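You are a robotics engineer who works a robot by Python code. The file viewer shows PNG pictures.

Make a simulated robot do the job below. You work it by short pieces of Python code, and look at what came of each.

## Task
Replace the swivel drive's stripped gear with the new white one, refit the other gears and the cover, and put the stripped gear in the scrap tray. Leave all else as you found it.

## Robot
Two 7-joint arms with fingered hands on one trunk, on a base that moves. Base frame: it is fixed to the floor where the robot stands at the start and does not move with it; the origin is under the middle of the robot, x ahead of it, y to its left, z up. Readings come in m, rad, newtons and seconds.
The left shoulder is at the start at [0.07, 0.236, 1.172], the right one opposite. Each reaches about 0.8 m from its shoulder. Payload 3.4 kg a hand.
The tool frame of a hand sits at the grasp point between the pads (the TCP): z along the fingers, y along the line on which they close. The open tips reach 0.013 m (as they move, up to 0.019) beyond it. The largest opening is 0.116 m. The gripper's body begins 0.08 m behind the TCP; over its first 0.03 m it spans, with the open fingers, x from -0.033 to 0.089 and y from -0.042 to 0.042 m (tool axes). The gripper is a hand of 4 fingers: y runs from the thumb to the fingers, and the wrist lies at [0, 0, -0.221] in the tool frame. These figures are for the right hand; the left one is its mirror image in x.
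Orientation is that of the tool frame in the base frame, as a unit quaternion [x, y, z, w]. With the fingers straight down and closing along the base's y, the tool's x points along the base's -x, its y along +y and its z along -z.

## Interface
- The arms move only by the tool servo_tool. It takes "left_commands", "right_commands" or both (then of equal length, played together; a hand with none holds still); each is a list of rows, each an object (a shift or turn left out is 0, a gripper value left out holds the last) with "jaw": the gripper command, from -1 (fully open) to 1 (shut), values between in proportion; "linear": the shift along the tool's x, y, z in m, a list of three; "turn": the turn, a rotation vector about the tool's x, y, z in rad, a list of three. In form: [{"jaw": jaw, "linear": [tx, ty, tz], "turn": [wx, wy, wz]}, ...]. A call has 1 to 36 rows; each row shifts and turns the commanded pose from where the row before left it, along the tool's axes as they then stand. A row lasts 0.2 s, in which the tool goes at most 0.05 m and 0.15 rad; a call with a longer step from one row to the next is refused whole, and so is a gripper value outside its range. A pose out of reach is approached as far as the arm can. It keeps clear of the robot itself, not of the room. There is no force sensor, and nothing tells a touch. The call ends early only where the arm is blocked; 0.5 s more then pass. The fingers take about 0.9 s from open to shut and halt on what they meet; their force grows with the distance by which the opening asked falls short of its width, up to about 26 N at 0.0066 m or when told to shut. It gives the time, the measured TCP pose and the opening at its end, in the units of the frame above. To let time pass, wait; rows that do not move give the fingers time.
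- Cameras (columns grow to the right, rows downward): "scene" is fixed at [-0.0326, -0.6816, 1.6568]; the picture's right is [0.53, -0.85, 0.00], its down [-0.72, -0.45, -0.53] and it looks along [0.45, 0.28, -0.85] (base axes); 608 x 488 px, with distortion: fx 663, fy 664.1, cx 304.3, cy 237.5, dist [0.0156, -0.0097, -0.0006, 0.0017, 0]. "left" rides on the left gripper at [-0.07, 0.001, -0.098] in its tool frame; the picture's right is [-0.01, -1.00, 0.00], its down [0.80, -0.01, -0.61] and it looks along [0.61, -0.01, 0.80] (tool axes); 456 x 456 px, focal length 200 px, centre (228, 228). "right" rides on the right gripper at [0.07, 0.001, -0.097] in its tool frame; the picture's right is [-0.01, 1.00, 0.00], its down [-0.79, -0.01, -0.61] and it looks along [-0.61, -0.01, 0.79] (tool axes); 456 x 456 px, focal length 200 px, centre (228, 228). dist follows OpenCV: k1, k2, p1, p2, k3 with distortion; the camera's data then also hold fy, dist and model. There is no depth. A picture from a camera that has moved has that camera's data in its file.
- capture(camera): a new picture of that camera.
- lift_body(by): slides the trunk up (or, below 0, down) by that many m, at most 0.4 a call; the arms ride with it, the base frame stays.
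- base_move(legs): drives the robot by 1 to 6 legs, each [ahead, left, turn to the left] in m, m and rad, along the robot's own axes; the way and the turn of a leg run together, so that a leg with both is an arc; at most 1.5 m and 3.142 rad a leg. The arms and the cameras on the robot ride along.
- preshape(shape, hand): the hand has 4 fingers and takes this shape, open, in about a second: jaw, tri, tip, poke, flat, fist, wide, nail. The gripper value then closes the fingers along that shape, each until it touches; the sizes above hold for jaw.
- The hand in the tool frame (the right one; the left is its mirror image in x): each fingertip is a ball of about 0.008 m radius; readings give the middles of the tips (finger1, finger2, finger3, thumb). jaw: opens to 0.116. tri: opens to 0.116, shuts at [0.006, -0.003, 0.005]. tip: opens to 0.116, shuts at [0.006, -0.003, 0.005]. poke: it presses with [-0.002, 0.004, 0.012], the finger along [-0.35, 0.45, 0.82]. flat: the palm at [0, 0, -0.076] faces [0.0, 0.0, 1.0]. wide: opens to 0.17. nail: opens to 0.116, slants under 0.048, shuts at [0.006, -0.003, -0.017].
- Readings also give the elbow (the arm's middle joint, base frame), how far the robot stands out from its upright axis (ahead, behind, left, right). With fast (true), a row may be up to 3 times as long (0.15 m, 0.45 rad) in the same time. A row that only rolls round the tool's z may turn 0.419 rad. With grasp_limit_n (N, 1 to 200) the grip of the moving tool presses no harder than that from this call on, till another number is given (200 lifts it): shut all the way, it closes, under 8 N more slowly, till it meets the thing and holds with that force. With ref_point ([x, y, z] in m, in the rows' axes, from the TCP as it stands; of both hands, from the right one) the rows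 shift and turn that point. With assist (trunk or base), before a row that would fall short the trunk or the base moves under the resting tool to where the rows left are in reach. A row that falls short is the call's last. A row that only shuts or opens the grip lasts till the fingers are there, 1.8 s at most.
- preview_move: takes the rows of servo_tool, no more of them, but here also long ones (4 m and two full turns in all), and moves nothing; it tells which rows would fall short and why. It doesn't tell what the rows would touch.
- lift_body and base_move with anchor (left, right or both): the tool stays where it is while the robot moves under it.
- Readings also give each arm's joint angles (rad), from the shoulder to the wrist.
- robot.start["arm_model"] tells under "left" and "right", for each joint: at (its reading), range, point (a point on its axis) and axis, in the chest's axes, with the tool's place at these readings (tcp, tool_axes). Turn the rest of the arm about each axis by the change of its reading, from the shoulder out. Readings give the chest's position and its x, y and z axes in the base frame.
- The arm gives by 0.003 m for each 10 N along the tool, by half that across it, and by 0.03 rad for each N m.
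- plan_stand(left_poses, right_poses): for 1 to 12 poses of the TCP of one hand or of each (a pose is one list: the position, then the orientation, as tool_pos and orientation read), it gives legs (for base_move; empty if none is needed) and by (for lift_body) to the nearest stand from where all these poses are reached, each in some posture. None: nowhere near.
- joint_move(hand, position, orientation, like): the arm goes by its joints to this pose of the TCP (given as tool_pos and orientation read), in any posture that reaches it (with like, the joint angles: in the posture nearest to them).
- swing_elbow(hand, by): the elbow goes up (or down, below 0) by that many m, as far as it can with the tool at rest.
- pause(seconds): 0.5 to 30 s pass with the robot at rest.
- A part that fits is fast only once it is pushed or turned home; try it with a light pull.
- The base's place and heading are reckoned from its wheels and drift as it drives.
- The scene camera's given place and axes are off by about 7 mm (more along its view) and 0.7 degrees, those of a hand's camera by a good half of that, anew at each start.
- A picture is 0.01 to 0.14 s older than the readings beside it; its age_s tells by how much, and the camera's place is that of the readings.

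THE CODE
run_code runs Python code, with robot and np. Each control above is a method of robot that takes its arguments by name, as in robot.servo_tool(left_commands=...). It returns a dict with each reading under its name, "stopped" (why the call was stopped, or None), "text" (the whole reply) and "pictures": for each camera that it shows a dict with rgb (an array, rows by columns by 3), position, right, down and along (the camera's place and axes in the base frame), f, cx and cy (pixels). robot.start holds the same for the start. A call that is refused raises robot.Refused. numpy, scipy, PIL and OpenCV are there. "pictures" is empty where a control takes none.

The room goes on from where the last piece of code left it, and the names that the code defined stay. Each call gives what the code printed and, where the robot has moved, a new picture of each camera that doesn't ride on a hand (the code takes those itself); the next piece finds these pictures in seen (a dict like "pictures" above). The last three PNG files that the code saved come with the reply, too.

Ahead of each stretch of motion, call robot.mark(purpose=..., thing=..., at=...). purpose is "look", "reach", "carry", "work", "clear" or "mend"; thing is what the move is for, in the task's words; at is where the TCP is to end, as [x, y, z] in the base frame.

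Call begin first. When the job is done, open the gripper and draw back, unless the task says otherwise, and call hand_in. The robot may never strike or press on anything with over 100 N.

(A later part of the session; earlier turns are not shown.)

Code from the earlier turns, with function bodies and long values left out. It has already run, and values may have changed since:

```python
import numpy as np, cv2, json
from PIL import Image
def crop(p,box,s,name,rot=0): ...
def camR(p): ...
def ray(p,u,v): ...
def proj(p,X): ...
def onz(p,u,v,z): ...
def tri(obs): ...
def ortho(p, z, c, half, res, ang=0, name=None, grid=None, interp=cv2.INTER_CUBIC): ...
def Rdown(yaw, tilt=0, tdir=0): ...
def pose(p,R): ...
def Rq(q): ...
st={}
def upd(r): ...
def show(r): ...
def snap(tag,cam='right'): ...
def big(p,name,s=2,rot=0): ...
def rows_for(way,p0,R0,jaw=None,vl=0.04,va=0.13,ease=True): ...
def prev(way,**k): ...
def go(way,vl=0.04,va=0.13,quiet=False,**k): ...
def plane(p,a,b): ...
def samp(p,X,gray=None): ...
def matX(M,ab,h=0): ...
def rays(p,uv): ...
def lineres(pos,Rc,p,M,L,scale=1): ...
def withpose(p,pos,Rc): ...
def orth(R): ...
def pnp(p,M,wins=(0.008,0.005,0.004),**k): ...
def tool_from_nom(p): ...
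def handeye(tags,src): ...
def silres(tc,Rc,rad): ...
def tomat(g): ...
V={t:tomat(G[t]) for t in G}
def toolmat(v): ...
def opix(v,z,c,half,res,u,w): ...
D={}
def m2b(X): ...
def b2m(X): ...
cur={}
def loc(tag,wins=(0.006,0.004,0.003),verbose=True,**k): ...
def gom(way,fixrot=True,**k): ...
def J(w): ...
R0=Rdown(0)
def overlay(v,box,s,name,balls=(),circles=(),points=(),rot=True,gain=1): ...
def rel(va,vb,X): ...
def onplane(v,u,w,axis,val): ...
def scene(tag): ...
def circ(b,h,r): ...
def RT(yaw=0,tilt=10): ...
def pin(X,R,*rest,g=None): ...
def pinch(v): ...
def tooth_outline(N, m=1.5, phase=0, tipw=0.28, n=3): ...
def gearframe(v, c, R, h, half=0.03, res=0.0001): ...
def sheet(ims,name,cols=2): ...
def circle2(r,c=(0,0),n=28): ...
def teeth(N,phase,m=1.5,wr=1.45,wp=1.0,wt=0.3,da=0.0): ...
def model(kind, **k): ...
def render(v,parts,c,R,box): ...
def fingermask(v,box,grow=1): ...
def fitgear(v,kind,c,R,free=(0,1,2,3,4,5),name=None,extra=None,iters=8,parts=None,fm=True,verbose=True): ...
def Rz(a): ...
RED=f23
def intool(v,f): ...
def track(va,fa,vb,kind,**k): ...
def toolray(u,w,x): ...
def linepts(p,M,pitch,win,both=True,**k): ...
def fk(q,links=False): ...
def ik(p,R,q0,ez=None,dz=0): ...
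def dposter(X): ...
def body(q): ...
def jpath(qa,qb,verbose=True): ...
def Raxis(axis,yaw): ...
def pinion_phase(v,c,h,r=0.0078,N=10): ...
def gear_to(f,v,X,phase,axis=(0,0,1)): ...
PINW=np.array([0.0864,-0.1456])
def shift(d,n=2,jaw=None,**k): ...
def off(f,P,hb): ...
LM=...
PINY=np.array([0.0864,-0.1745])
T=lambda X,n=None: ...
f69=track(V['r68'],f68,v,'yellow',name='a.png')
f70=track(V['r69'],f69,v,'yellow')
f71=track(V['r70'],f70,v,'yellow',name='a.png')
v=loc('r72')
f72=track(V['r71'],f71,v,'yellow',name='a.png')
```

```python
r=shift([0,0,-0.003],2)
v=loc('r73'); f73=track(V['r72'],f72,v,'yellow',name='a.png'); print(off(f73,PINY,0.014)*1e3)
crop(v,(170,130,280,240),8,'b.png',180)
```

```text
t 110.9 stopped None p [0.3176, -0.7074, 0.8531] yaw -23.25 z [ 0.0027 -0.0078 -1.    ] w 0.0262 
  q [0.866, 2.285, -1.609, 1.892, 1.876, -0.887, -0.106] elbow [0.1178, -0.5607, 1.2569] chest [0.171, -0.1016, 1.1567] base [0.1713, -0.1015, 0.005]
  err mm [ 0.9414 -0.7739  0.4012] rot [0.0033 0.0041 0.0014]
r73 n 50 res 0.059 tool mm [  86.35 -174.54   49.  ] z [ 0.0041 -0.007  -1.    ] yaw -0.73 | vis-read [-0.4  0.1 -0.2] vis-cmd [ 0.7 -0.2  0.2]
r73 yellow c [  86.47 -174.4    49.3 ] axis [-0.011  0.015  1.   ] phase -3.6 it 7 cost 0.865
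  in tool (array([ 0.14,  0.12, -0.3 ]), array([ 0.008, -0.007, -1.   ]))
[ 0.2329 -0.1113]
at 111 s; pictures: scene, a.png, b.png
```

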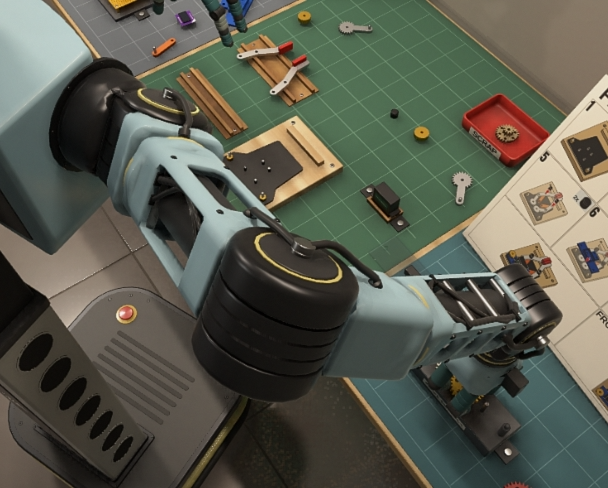

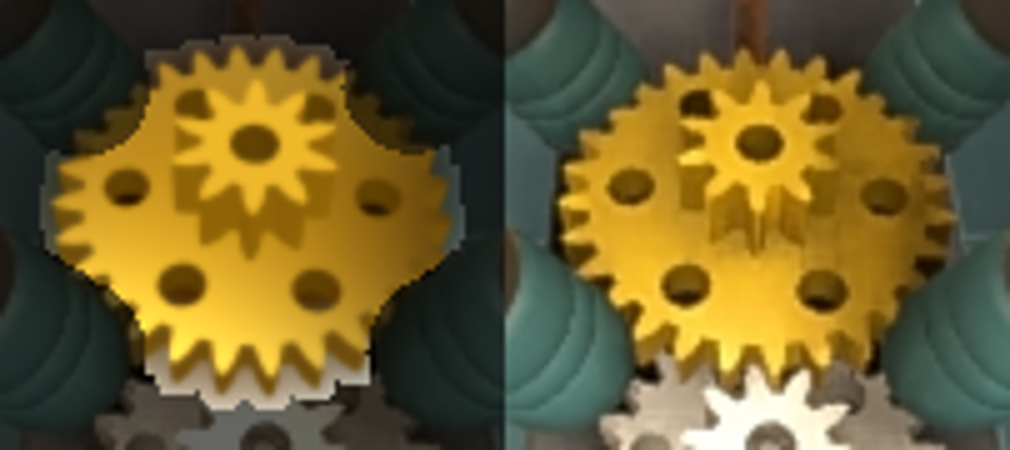

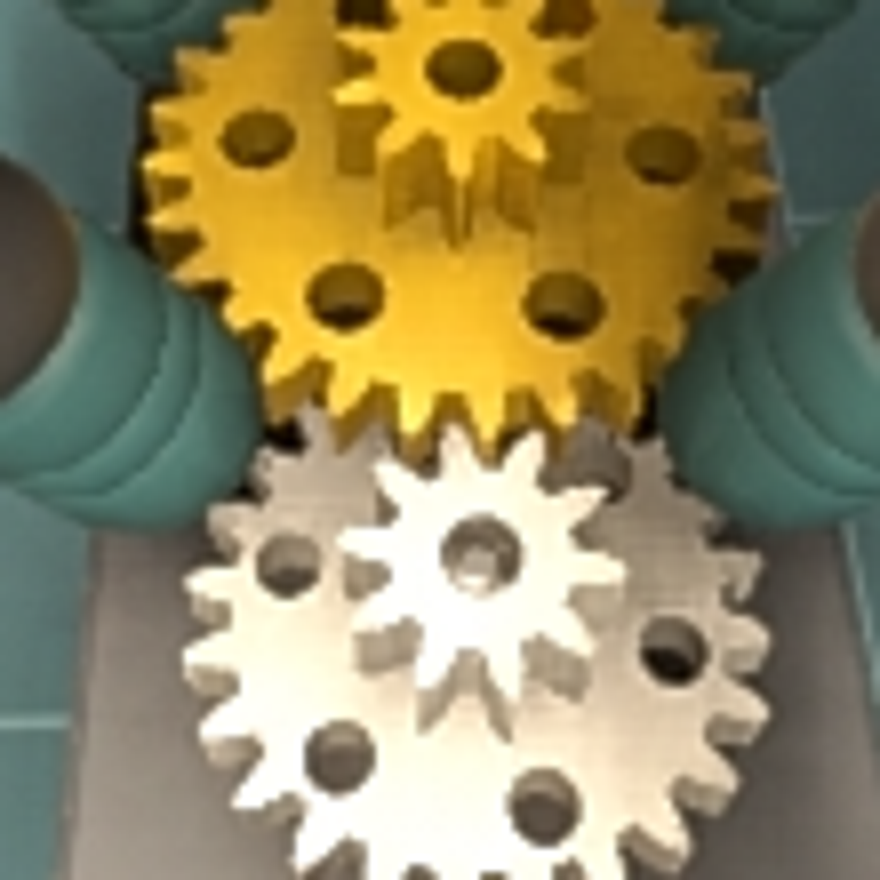

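```python
robot.mark(purpose='clear',thing='yellow gear',at=st['p'].tolist())
r=shift([0,0,0],3,J(0.052))
v=loc('r74'); f74=fitgear(v,'yellow',[PINY[0],PINY[1],0.0445],Rz(-3.6),name='a.png')
big(v,'b.png',2,180)
```

```text
t 112.5 stopped None p [0.318, -0.7073, 0.853] yaw -23.25 z [ 0.0027 -0.0078 -1.    ] w 0.0518 
  q [0.867, 2.285, -1.611, 1.892, 1.876, -0.887, -0.106] elbow [0.1178, -0.5607, 1.2569] chest [0.1712, -0.1016, 1.1567] base [0.1714, -0.1015, 0.005]
  err mm [ 1.3414 -0.6739  0.3012] rot [0.0033 0.0041 0.0014]
r74 n 56 res 0.067 tool mm [  86.75 -174.37   48.72] z [ 0.0041 -0.0072 -1.    ] yaw -0.73 | vis-read [-0.4  0.  -0.4] vis-cmd [ 1.1 -0.1 -0.1]
r74 yellow c [  86.26 -174.48   44.3 ] axis [0.002 0.003 1.   ] phase -2.6 it 7 cost 0.958
at 113 s; pictures: scene, a.png, b.png
```

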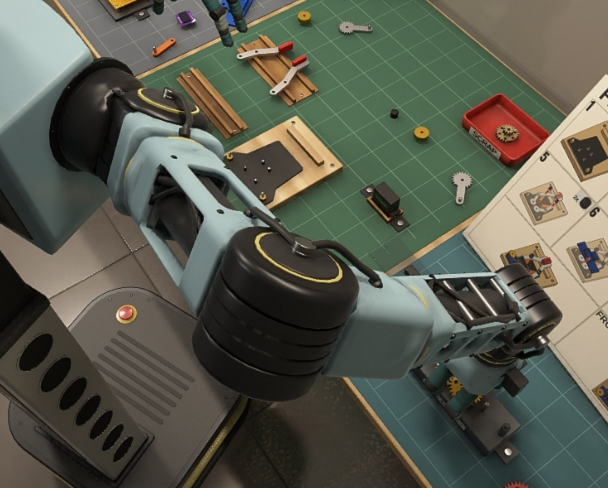

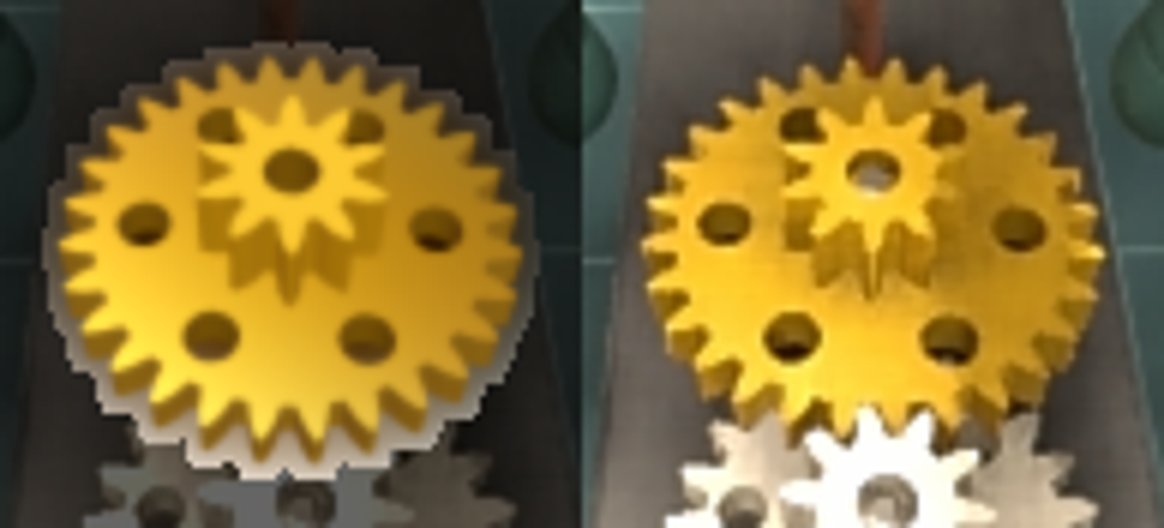

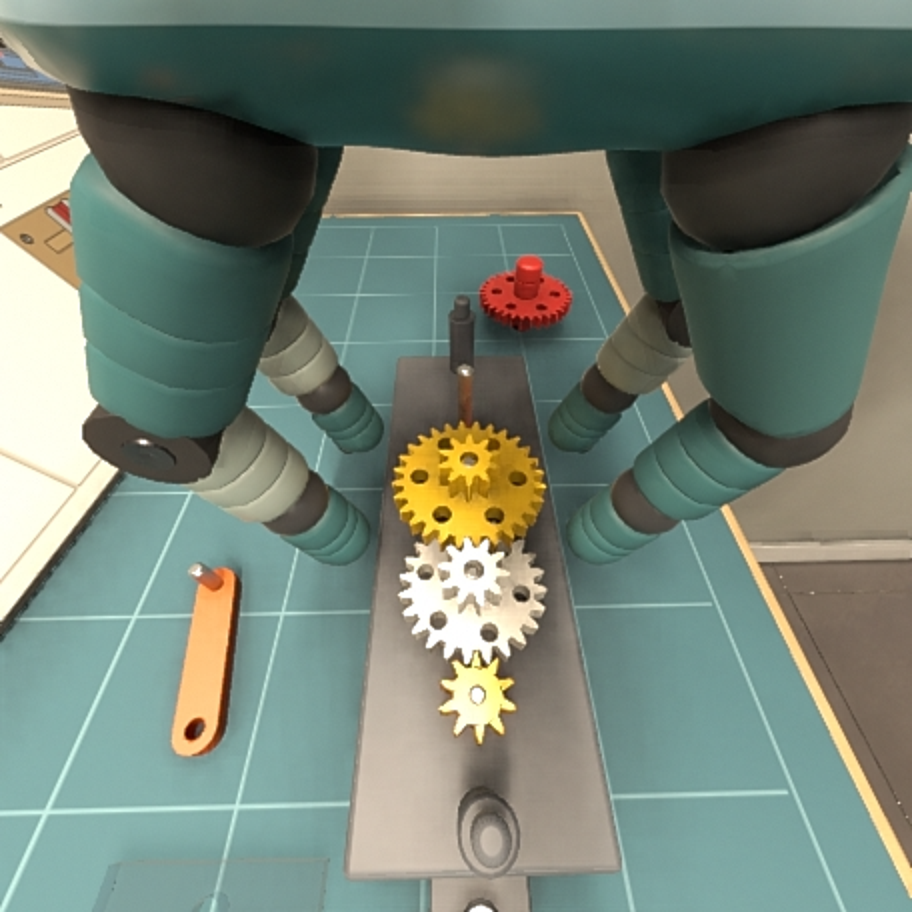

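```python
print(RED)
fr=fitgear(V['r74'],'red',[0.0486,-0.3138,0.021],Rz(-5.9),free=(0,1,5))
RR=Rz(5.35)@R0
robot.mark(purpose='reach',thing='red gear',at=m2b(np.array([0.0486,-0.3138,0.021])).tolist())
r=gom([((0.0864,-0.180,0.078),None,None,1),((0.078,-0.215,0.088),Rz(1.5)@R0,J(0.057),1),((0.064,-0.258,0.086),Rz(3.5)@R0,None,1),((0.052,-0.298,0.072),RR,None,1),((0.0486,-0.3138,0.056),RR,None,1),((0.0486,-0.3138,0.036),RR,None,2)])
v=loc('r75'); f75=fitgear(v,'red',[0.0486,-0.3138,0.021],Rz(-5.9),name='a.png')
big(v,'b.png',2,180)
```

```text
(array([ 0.0486, -0.3138,  0.0211]), array([[ 0.9947,  0.1027,  0.0057],
       [-0.1028,  0.9946,  0.0167],
       [-0.004 , -0.0172,  0.9998]]), np.float64(0.37696711030544333))
r74 red c [  48.56 -313.67   21.  ] axis [0. 0. 1.] phase -5.9 it 6 cost 0.448
t 114.8 stopped None p [0.2289, -0.8211, 0.8381] yaw -17.15 z [ 0.0016  0.0012 -1.    ] w 0.0564 
  q [1.115, 2.175, -1.869, 1.304, 2.065, -1.018, -0.756] elbow [0.116, -0.5786, 1.2097] chest [0.171, -0.102, 1.1567] base [0.1713, -0.1015, 0.005]
  err mm [ 1.0431 -0.4135 -1.8755] rot [0.0041 0.0042 0.0018]
r75 n 37 res 0.019 tool mm [  47.27 -314.85   34.37] z [ 0.0023 -0.0003 -1.    ] yaw 5.30 | vis-read [-1.3 -1.1  0.2] vis-cmd [-0.2 -1.1 -1.7]
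r75 red c [  48.62 -314.03   20.59] axis [-0.003  0.016  1.   ] phase -5.8 it 7 cost 0.415
at 115 s; pictures: scene, a.png, b.png
```

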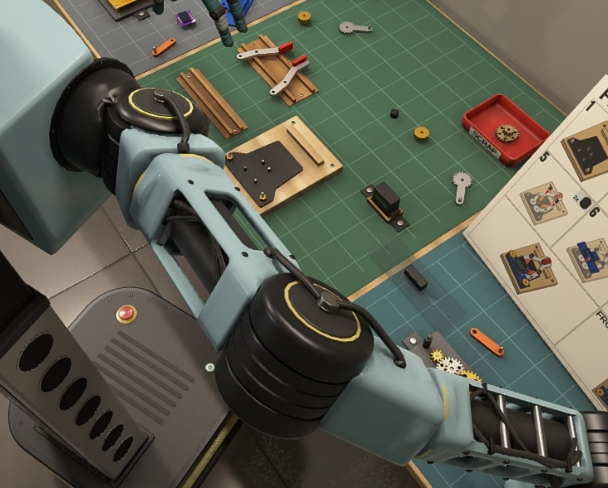

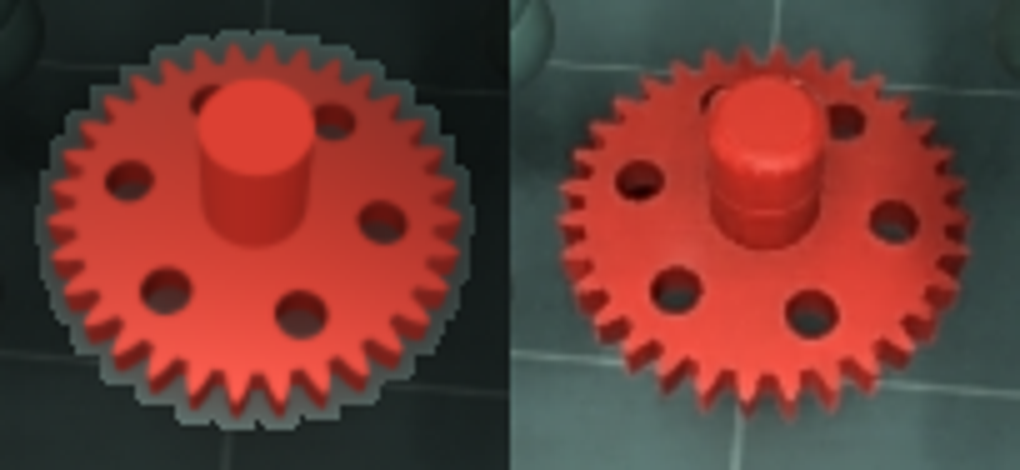

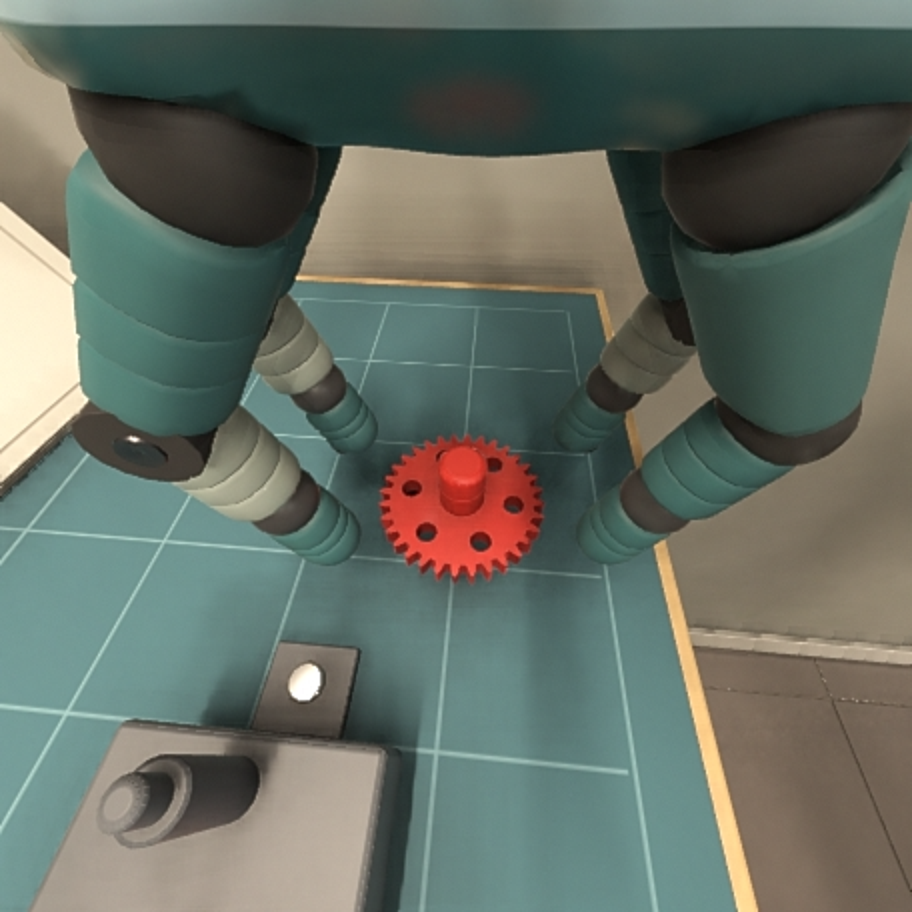

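```python
r=gom([((0.0482,-0.3140,0.0214),Rz(5.4)@R0,J(0.048),3)])
v=loc('r76'); f76=fitgear(v,'red',f75[0],f75[1],name='a.png'); print(intool(v,f76)); print((v['tips']-st['p'])@st['R']*1e3)
```

```text
t 116.0 stopped None p [0.2283, -0.8195, 0.8265] yaw -17.15 z [ 0.004 -0.002 -1.   ] w 0.0485 
  q [1.129, 2.159, -1.902, 1.3, 2.066, -0.99, -0.752] elbow [0.1179, -0.5804, 1.2043] chest [0.171, -0.1019, 1.1567] base [0.1713, -0.1015, 0.005]
  err mm [-0.7404  0.7595 -0.5073] rot [-0.0002 -0.0002  0.0001]
r76 n 30 res 0.024 tool mm [  47.2  -313.06   23.42] z [ 0.0026 -0.0016 -1.    ] yaw 5.29 | vis-read [-0.2 -0.6  0.8] vis-cmd [-1.2 -0.2  0.3]
r76 red c [  48.62 -313.99   20.71] axis [-0.005  0.009  1.   ] phase -5.8 it 5 cost 0.445
(array([-1.05,  1.32,  2.72]), array([ 0.008, -0.002, -1.   ]))
[[ 752.2552 -455.5984  818.7259]
 [ 741.2905 -491.4586  818.3764]
 [ 680.8363 -472.6966  819.1053]
 [ 691.641  -435.3244  820.0616]]
at 116 s; pictures: scene, a.png
```

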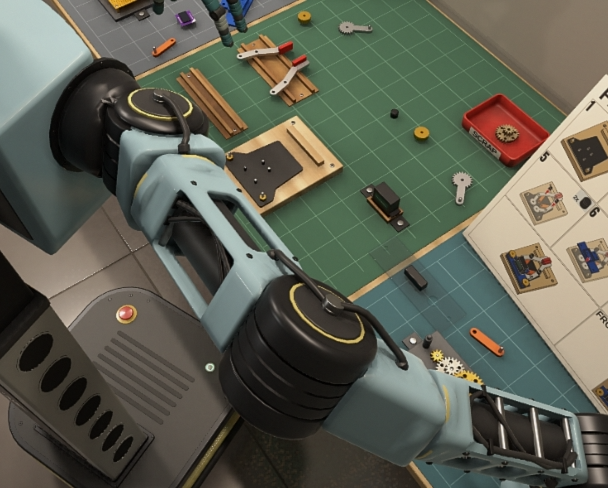

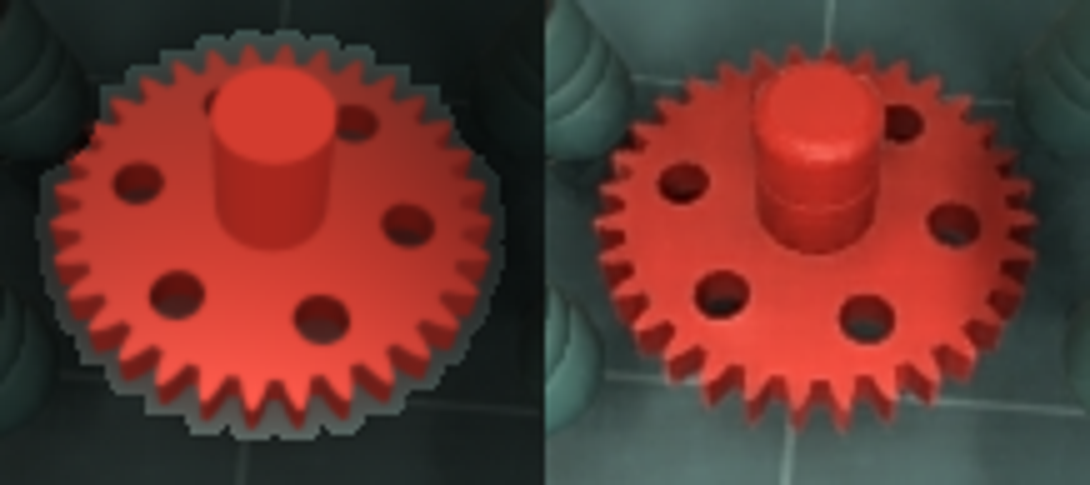

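```python
r=gom([((0.0482,-0.3139,0.0206),None,None,1),((0.0482,-0.3139,0.0206),None,None,1),((0.0482,-0.3139,0.0206),None,J(0.029),1),((0.0482,-0.3139,0.0206),None,None,2)],grasp_limit_n=8)
v=loc('r77'); f77=fitgear(v,'red',f76[0],f76[1],name='a.png'); print(intool(v,f77)); print(v['tips']*1e3)
```

```text
t 118.1 stopped None p [0.2294, -0.8206, 0.8231] yaw -17.15 z [ 0.004 -0.002 -1.   ] w 0.0345 
  q [1.134, 2.147, -1.911, 1.288, 2.07, -0.988, -0.756] elbow [0.1195, -0.5812, 1.203] chest [0.171, -0.1019, 1.1567] base [0.1713, -0.1015, 0.005]
  err mm [-0.2402  0.8236 -1.0848] rot [-0.0002 -0.0002  0.0001]
r77 n 28 res 0.029 tool mm [  49.04 -313.69   20.57] z [ 0.0024 -0.0014 -1.    ] yaw 5.30 | vis-read [ 0.2 -0.6  1.4] vis-cmd [-0.4  0.   0.3]
r77 red c [  49.37 -314.88   21.11] axis [-0.008  0.012  1.   ] phase -9.3 it 7 cost 0.523
(array([-1.21,  0.22, -0.54]), array([ 0.011, -0.005, -1.   ]))
[[ 18.5  23.5   4.1]
 [-19.4  24.6   4. ]
 [-19.  -24.8   3.8]
 [ 19.1 -22.4   4.1]]
at 118 s; pictures: scene, a.png
```

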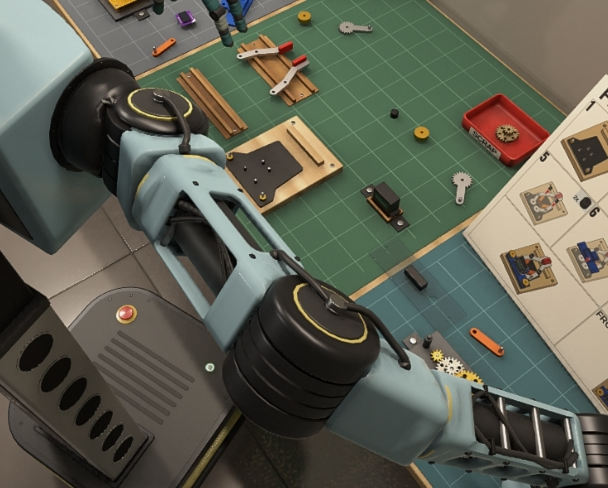

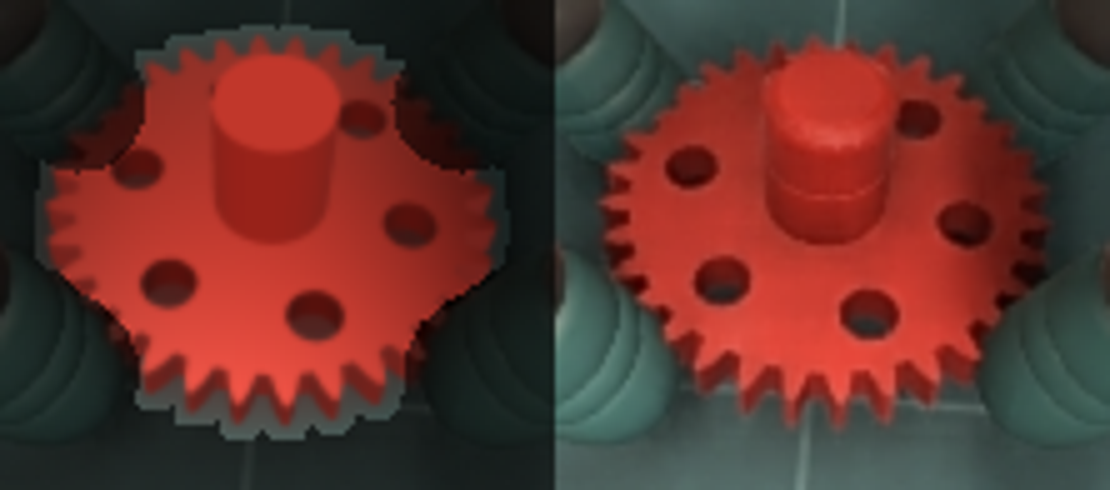

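```python
PINR=np.array([0.0864,-0.2066])
Xt,Rt_=gear_to(f77,V['r77'],(PINR[0],PINR[1],0.086),0.8-11.25)
robot.mark(purpose='carry',thing='red gear',at=m2b(Xt-[0,0,0.03]).tolist())
r=gom([(cur['p']+[0,0,0.008],None,None,1),(cur['p']+[0,0.001,0.030],None,None,1)])
v=loc('r78'); f78=track(V['r77'],f77,v,'red',name='a.png'); print(v['tips']*1e3)
```

```text
t 119.1 stopped None p [0.2306, -0.8196, 0.8531] yaw -17.15 z [ 0.0012 -0.0016 -1.    ] w 0.0345 
  q [1.089, 2.206, -1.813, 1.335, 2.053, -1.047, -0.738] elbow [0.1116, -0.5717, 1.217] chest [0.171, -0.1019, 1.1567] base [0.1713, -0.1015, 0.005]
  err mm [ 0.5755  0.9003 -1.0848] rot [0.0002 0.0026 0.0001]
r78 n 34 res 0.028 tool mm [  47.9  -312.15   50.23] z [ 0.0016 -0.0027 -1.    ] yaw 5.31 | vis-read [-1.7 -0.5  1. ] vis-cmd [-1.5  0.6 -0.1]
r78 red c [  48.22 -313.43   50.81] axis [-0.007  0.001  1.   ] phase -9.3 it 7 cost 0.458
  in tool (array([-1.3 ,  0.21, -0.57]), array([-0.001, -0.006, -1.   ]))
[[ 18.5  23.5   4.1]
 [-19.4  24.6   4. ]
 [-19.  -24.8   3.8]
 [ 19.1 -22.4   4.1]]
at 119 s; pictures: scene, a.png
```

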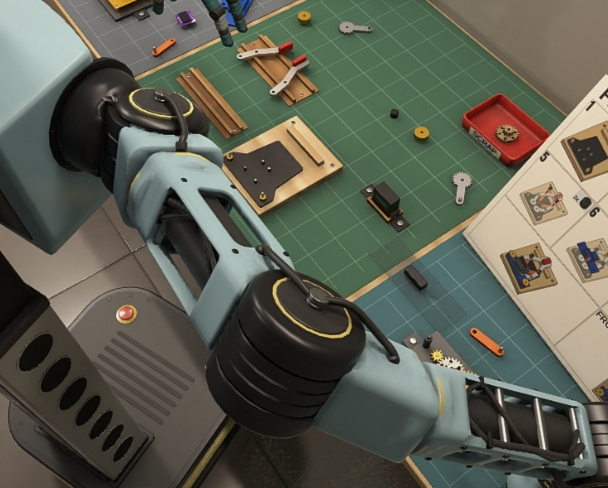

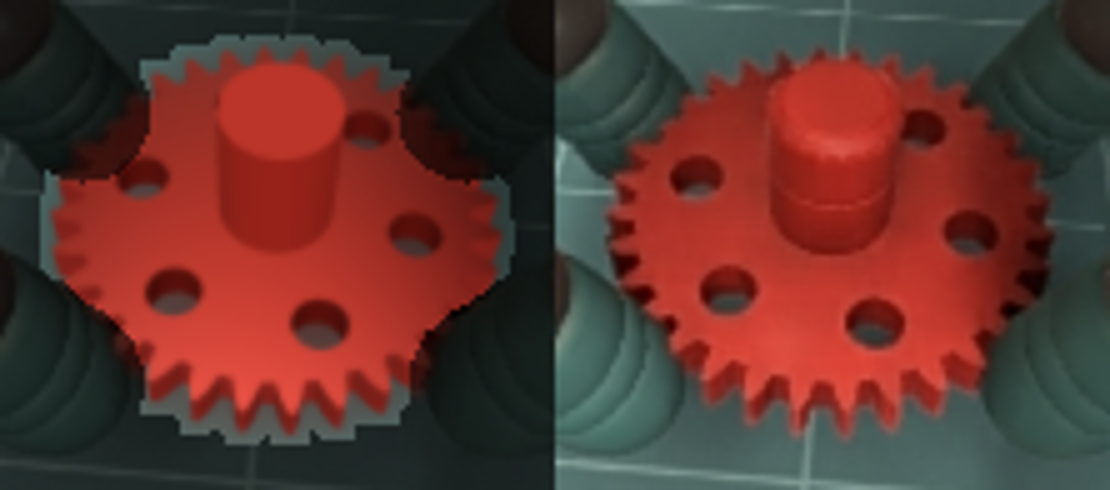

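```python
print(LM); print({k:np.round(np.array(x)*1e3,1) for k,x in D.items()})
ims=[]
for tag in ['r74','r28','r33','r35','r62','r63','r64']:
    if tag not in V: continue
    v=V[tag]
    X=np.array([PINR[0],PINR[1],0.057]); u=proj(v,X[None])[0]
    print(tag,(v['position']*1e3).round(1),u.round(1))
    box=tuple(int(x) for x in (u[0]-16,u[1]-30,u[0]+16,u[1]+14))
    if min(box)<0 or max(box)>456: continue
    im=overlay(v,box,8,'t.png',circles=[((PINR[0],PINR[1],h),0.002) for h in (0.030,0.043,0.055)],points=[X[None]])
    ims.append(im)
W_=sum(i.width for i in ims); out=Image.new('RGB',(W_,ims[0].height)); x=0
for i in ims: out.paste(i,(x,0)); x+=i.width
out.save('a.png')
```

```text
[array([ 0.0864, -0.12  ,  0.0378]), array([ 0.0864, -0.1745,  0.0507]), array([ 0.0864, -0.0985,  0.06  ]), array([ 0.0864, -0.1725,  0.03  ]), array([ 0.0864, -0.2046,  0.03  ])]
{'motor': array([  86.4, -120. ,   37.8]), 'greypin': array([  86.4, -145.6,   43.2]), 'postL': array([ 86.4, -98.5,  59.5]), 'postR': array([  86.5, -240.4,   60. ]), 'knob': array([  86.5, -206.2,   67.5]), 'redF': array([ 102.6, -206.5,   51.2]), 'redN': array([  70.4, -206.6,   50.9]), 'yelN': array([  72.1, -174.8,   43.8]), 'yelF': array([ 100.8, -174.2,   44.8]), 'greyN': array([  73.4, -145.5,   37.4]), 'greyF': array([  99.4, -145.5,   37.3]), 'hLF': array([  92.5, -148.7,   73.8]), 'hLN': array([  79.7, -149.1,   73.3]), 'hRF': array([  92.7, -185.3,   73.1]), 'hRN': array([  79.9, -185.4,   73.1]), 'houseLF': array([113.3, -90.7,  27.9]), 'houseLN': array([ 59. , -90.7,  28.6]), 'coverLF': array([111.3, -89.6,  60.4])}
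r74 [  91.2 -107.8  141.3] [223.5 270.2]
r28 [  91.  -110.1  144.9] [222.5 264.4]
r33 [ 144.1 -232.1  106.3] [-248.1 -186.2]
r35 [ 91.6 -99.2 143.3] [229.4 278.4]
r62 [ 88.  -98.2 141.6] [224.5 279.4]
r63 [ 87.3 -97.8 156.8] [225.7 262.4]
r64 [ 139.3 -233.4  124.6] [ -55.8 -116.5]
at 119 s; pictures: t.png, a.png
```

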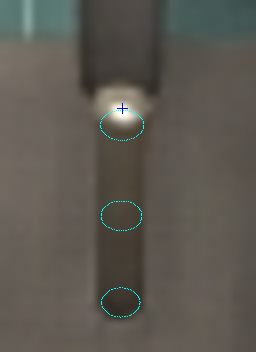

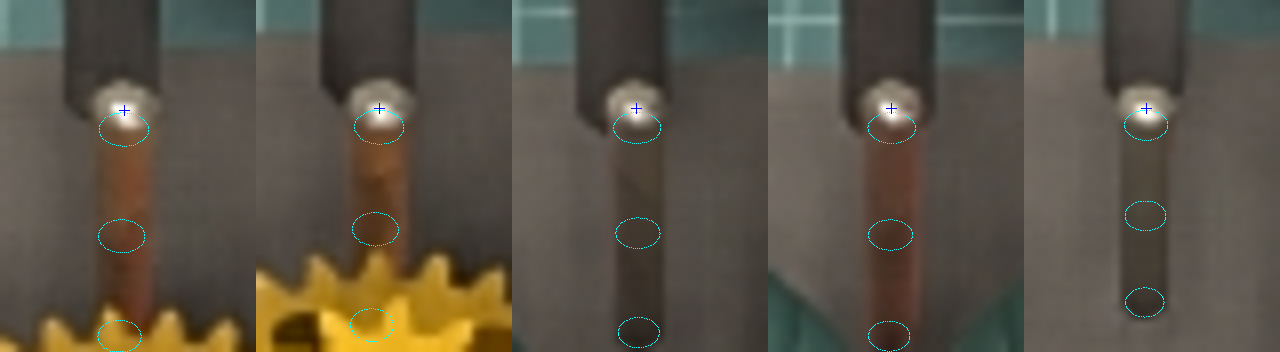

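```python
Xt,Rt_=gear_to(f78,V['r78'],(PINR[0],PINR[1],0.087),0.8-11.25)
Xt=Xt+np.array([-0.0020,0.0006,0])
r=gom([((0.050,-0.303,0.078),None,None,1),((0.058,-0.278,0.096),Rt_,None,1),((0.072,-0.243,0.100),None,None,1),(Xt+[-0.002,-0.006,0.010],None,None,1),(Xt+[0,0,0.005],None,None,1),(Xt,None,None,1)])
v=loc('r79'); f79=track(V['r78'],f78,v,'red',name='a.png'); print(off(f79,PINR,0.0208)*1e3)
fy79=fitgear(v,'yellow',f74[0],f74[1],free=(0,1,2,5))
big(v,'b.png',2,180)
```

```text
t 120.9 stopped None p [0.3054, -0.7364, 0.8893] yaw -18.39 z [-0.0035  0.0049 -1.    ] w 0.0345 
  q [0.916, 2.325, -1.56, 1.784, 1.95, -1.035, -0.328] elbow [0.1066, -0.5534, 1.2583] chest [0.1711, -0.1015, 1.1567] base [0.1713, -0.1015, 0.005]
  err mm [ 0.6721 -1.1747 -1.0796] rot [ 0.0026  0.0012 -0.0021]
r79 n 55 res 0.048 tool mm [  85.27 -206.2    85.42] z [-0.0069  0.0015 -1.    ] yaw 4.23 | vis-read [-1.4 -0.1  0. ] vis-cmd [-0.3 -0.9 -1.1]
r79 red c [  85.64 -207.54   85.36] axis [0.004 0.004 1.   ] phase -11.5 it 7 cost 0.514
  in tool (array([-1.37,  0.26,  0.06]), array([ 0.006, -0.002, -1.   ]))
[-0.857  -1.0321]
r79 yellow c [  86.25 -174.62   44.61] axis [0.002 0.003 1.   ] phase -2.6 it 5 cost 0.860
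at 121 s; pictures: scene, a.png, b.png
```

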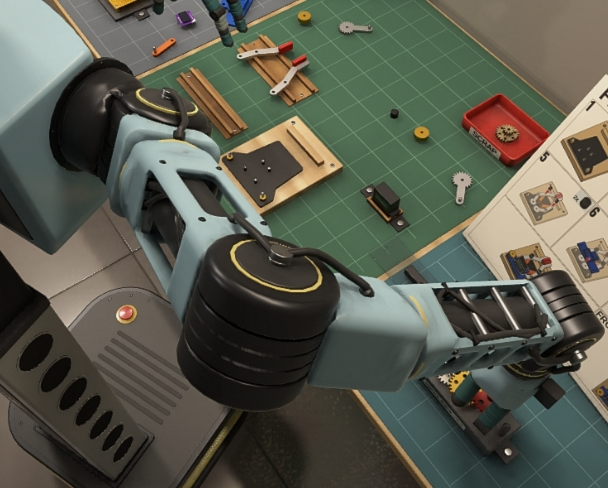

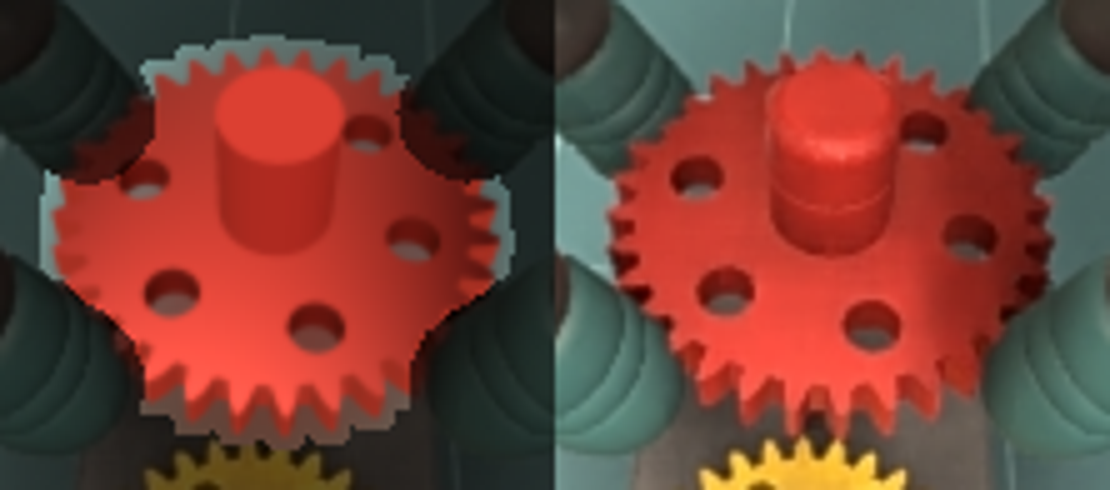

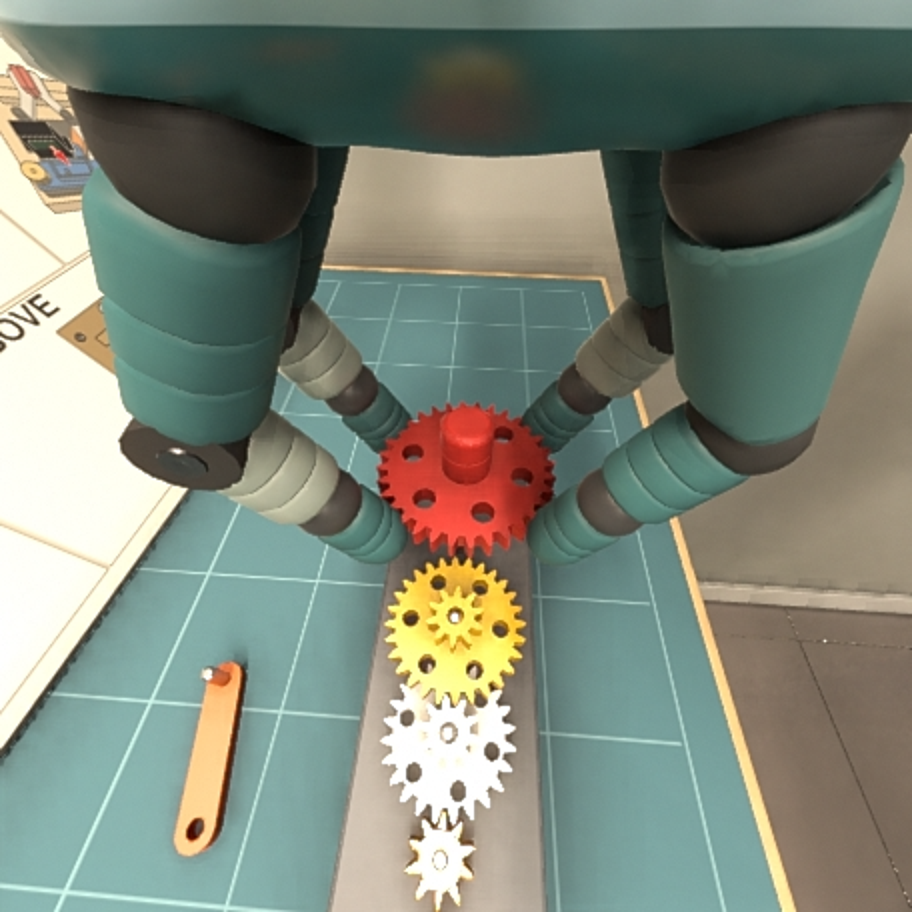

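```python
Xt,Rt_=gear_to(f79,V['r79'],(PINR[0],PINR[1],0.0815),0.8-11.25)
r=gom([(Xt,Rt_,None,2)])
v=loc('r80'); f80=track(V['r79'],f79,v,'red',name='a.png'); print(off(f80,PINR,0.0208)*1e3)
```

```text
t 121.8 stopped None p [0.3065, -0.7352, 0.8857] yaw -17.25 z [ 0.0053  0.0064 -1.    ] w 0.0337 
  q [0.923, 2.323, -1.571, 1.787, 1.946, -1.023, -0.344] elbow [0.1095, -0.5559, 1.255] chest [0.171, -0.1016, 1.1567] base [0.1713, -0.1015, 0.005]
  err mm [ 0.7311 -0.555  -0.8213] rot [ 0.0019 -0.0019 -0.0009]
r80 n 61 res 0.052 tool mm [  86.02 -205.19   82.03] z [ 0.003   0.0048 -1.    ] yaw 5.26 | vis-read [-1.2 -0.6  0.2] vis-cmd [-0.3 -0.8 -0.6]
r80 red c [  86.5  -206.29   82.05] axis [-0.001  0.002  1.   ] phase -10.7 it 5 cost 0.565
  in tool (array([-1.13,  0.38, -0.02]), array([ 0.006,  0.003, -1.   ]))
[0.1102 0.277 ]
at 122 s; pictures: scene, a.png
```

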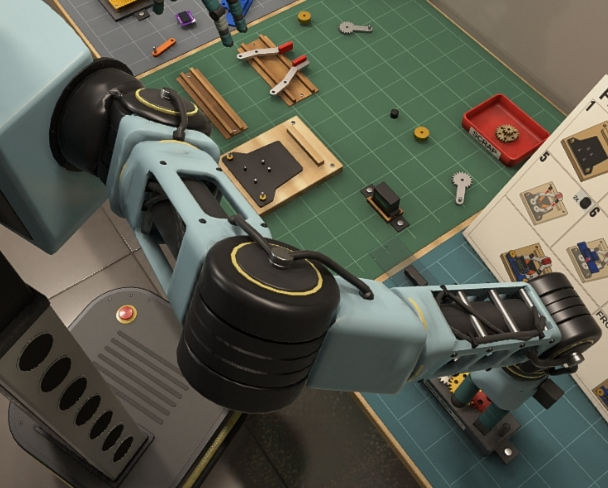

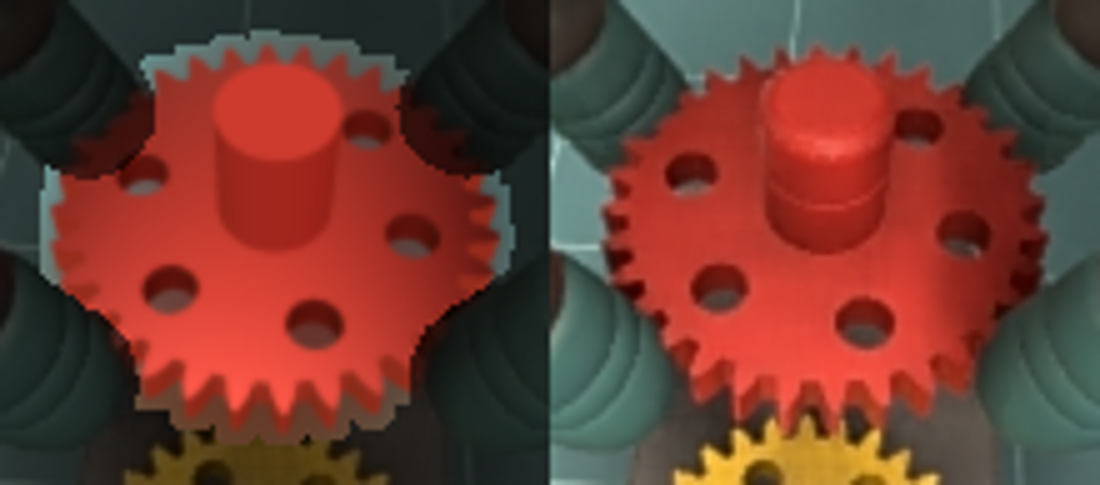

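```python
r=shift([-0.0001,-0.0002,-0.007],2)
v=loc('r81'); f81=track(V['r80'],f80,v,'red',name='a.png'); print(off(f81,PINR,0.0208)*1e3)
```

```text
t 122.9 stopped None p [0.3048, -0.7344, 0.8773] yaw -17.41 z [ 0.0064  0.0047 -1.    ] w 0.0332 
  q [0.923, 2.311, -1.588, 1.785, 1.939, -1.005, -0.337] elbow [0.1081, -0.5577, 1.2552] chest [0.1708, -0.1019, 1.1567] base [0.1713, -0.1015, 0.005]
  err mm [-0.7997  0.3912 -2.2213] rot [ 0.0003 -0.0031 -0.0037]
r81 n 57 res 0.041 tool mm [  85.72 -204.96   74.66] z [-0.0004  0.0044 -1.    ] yaw 5.14 | vis-read [ 0.4 -0.5  1.3] vis-cmd [-0.5 -0.4 -1. ]
r81 red c [  86.54 -206.69   74.49] axis [0.014 0.021 1.   ] phase -9.5 it 7 cost 0.595
  in tool (array([-1.8 ,  0.66,  0.17]), array([ 0.024,  0.016, -1.   ]))
[-0.1588 -0.533 ]
at 123 s; pictures: scene, a.png
```

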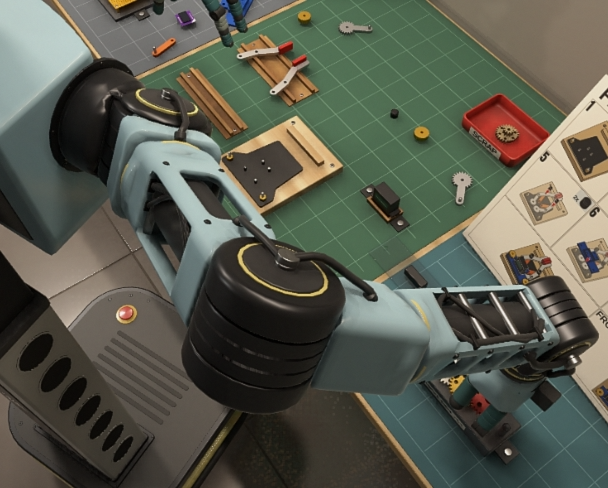

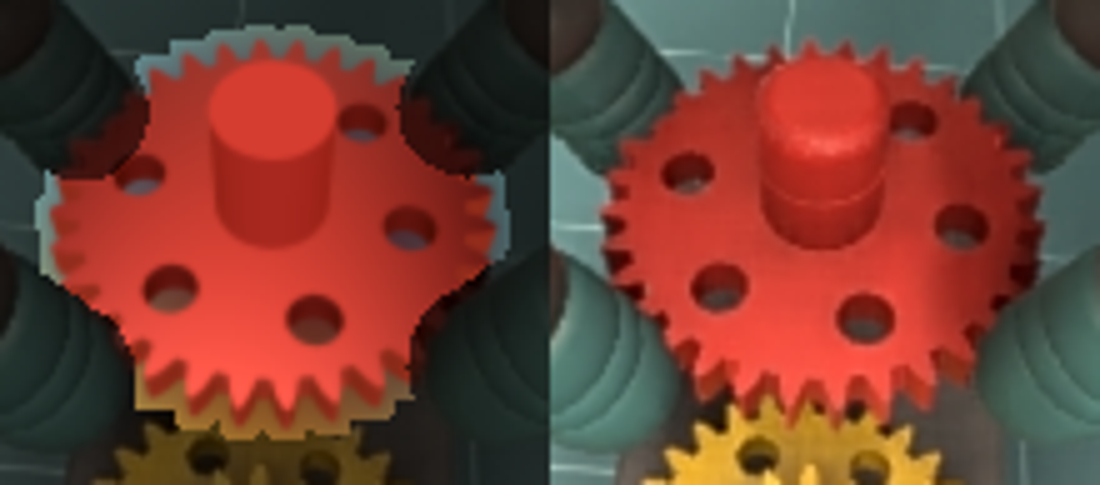

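```python
Rn_=Rz(-0.95)@cur['R']; gt=V['r81']['mR'].T@(f81[0]-V['r81']['mp'])
Xt=np.array([PINR[0],PINR[1],0.0605])-Rn_@gt
r=gom([(Xt,Rn_,None,3)])
v=loc('r82'); f82=track(V['r81'],f81,v,'red',name='a.png'); print(off(f82,PINR,0.0208)*1e3)
fy82=fitgear(v,'yellow',f74[0],f74[1],free=(0,1,5))
crop(v,(170,120,280,230),8,'b.png',180)
```

```text
t 124.1 stopped None p [0.3039, -0.7352, 0.8655] yaw -18.14 z [ 0.0025  0.0068 -1.    ] w 0.0342 
  q [0.925, 2.283, -1.623, 1.772, 1.934, -0.97, -0.323] elbow [0.1105, -0.5602, 1.2498] chest [0.1713, -0.1017, 1.1567] base [0.1714, -0.1015, 0.005]
  err mm [-1.6378 -0.55   -0.0312] rot [0.0023 0.0009 0.0001]
r82 n 55 res 0.036 tool mm [  85.62 -205.2    60.59] z [-0.0033  0.0056 -1.    ] yaw 4.30 | vis-read [ 0.8  0.4 -1. ] vis-cmd [-0.5 -0.7 -1. ]
r82 red c [  86.28 -206.92   61.03] axis [0.007 0.021 1.   ] phase -10.0 it 7 cost 0.527
  in tool (array([-1.76,  0.52, -0.45]), array([ 0.027,  0.006, -1.   ]))
[-0.2718 -0.7653]
r82 yellow c [  86.36 -174.64   44.3 ] axis [0.002 0.003 1.   ] phase -2.7 it 3 cost 1.094
at 124 s; pictures: scene, a.png, b.png
```

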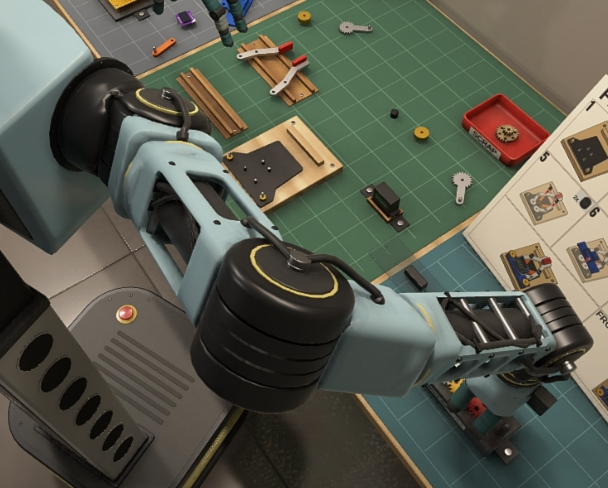

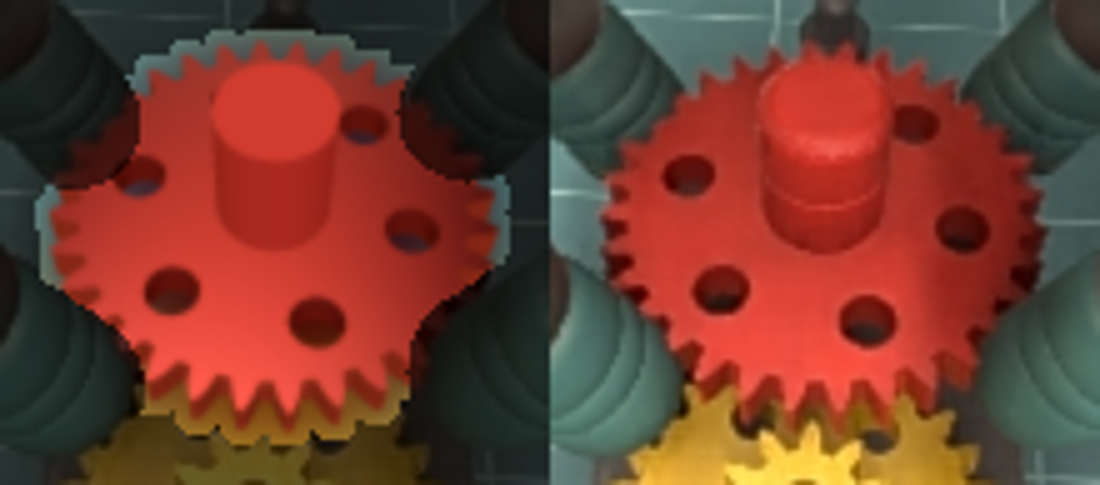

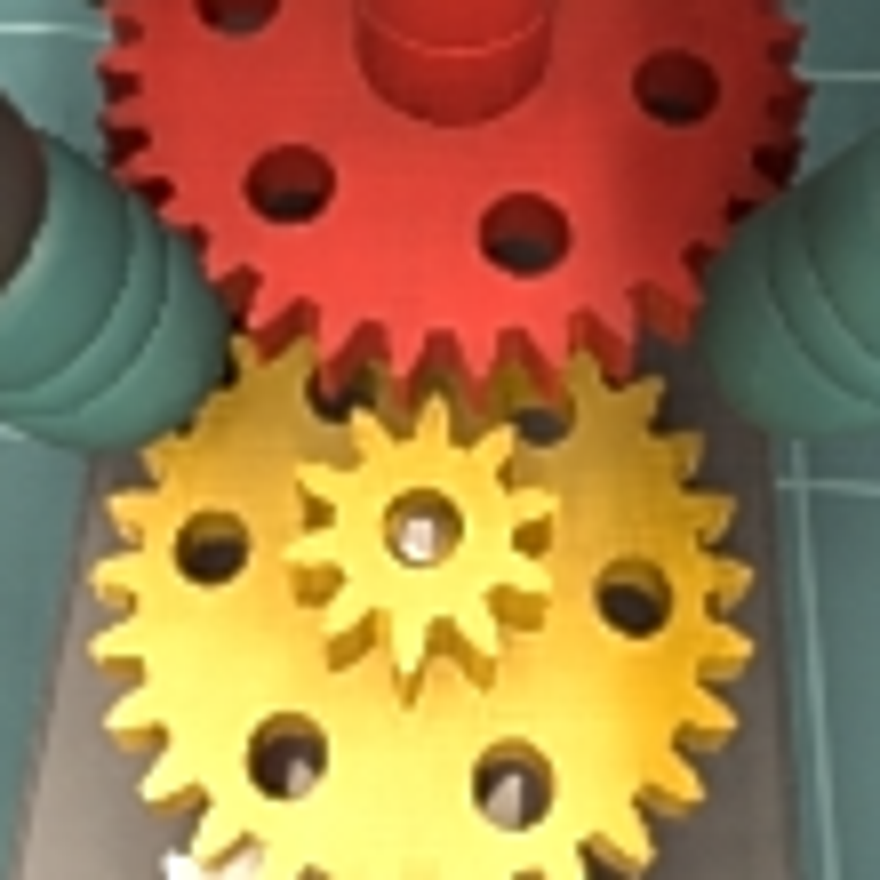

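```python
r=shift([0.0001,0.0002,-0.0046],2)
v=loc('r83'); f83=track(V['r82'],f82,v,'red',name='a.png'); print(off(f83,PINR,0.0208)*1e3)
crop(v,(170,120,280,230),8,'b.png',180)
```

```text
t 125.0 stopped None p [0.3052, -0.7347, 0.8605] yaw -18.14 z [ 0.0013  0.0084 -1.    ] w 0.0339 
  q [0.925, 2.271, -1.632, 1.765, 1.93, -0.962, -0.321] elbow [0.1154, -0.5631, 1.2459] chest [0.1709, -0.1016, 1.1567] base [0.1713, -0.1015, 0.005]
  err mm [-0.507  -0.1962 -0.4312] rot [0.0039 0.0021 0.0001]
r83 n 54 res 0.032 tool mm [  86.08 -205.36   56.25] z [-0.0031  0.0057 -1.    ] yaw 4.27 | vis-read [ 0.3 -0.7 -0.3] vis-cmd [-0.1 -1.1 -0.8]
r83 red c [  86.62 -206.92   56.92] axis [0.006 0.018 1.   ] phase -10.0 it 5 cost 0.496
  in tool (array([-1.6 ,  0.42, -0.67]), array([ 0.023,  0.005, -1.   ]))
[ 0.0847 -0.685 ]
at 125 s; pictures: scene, a.png, b.png
```

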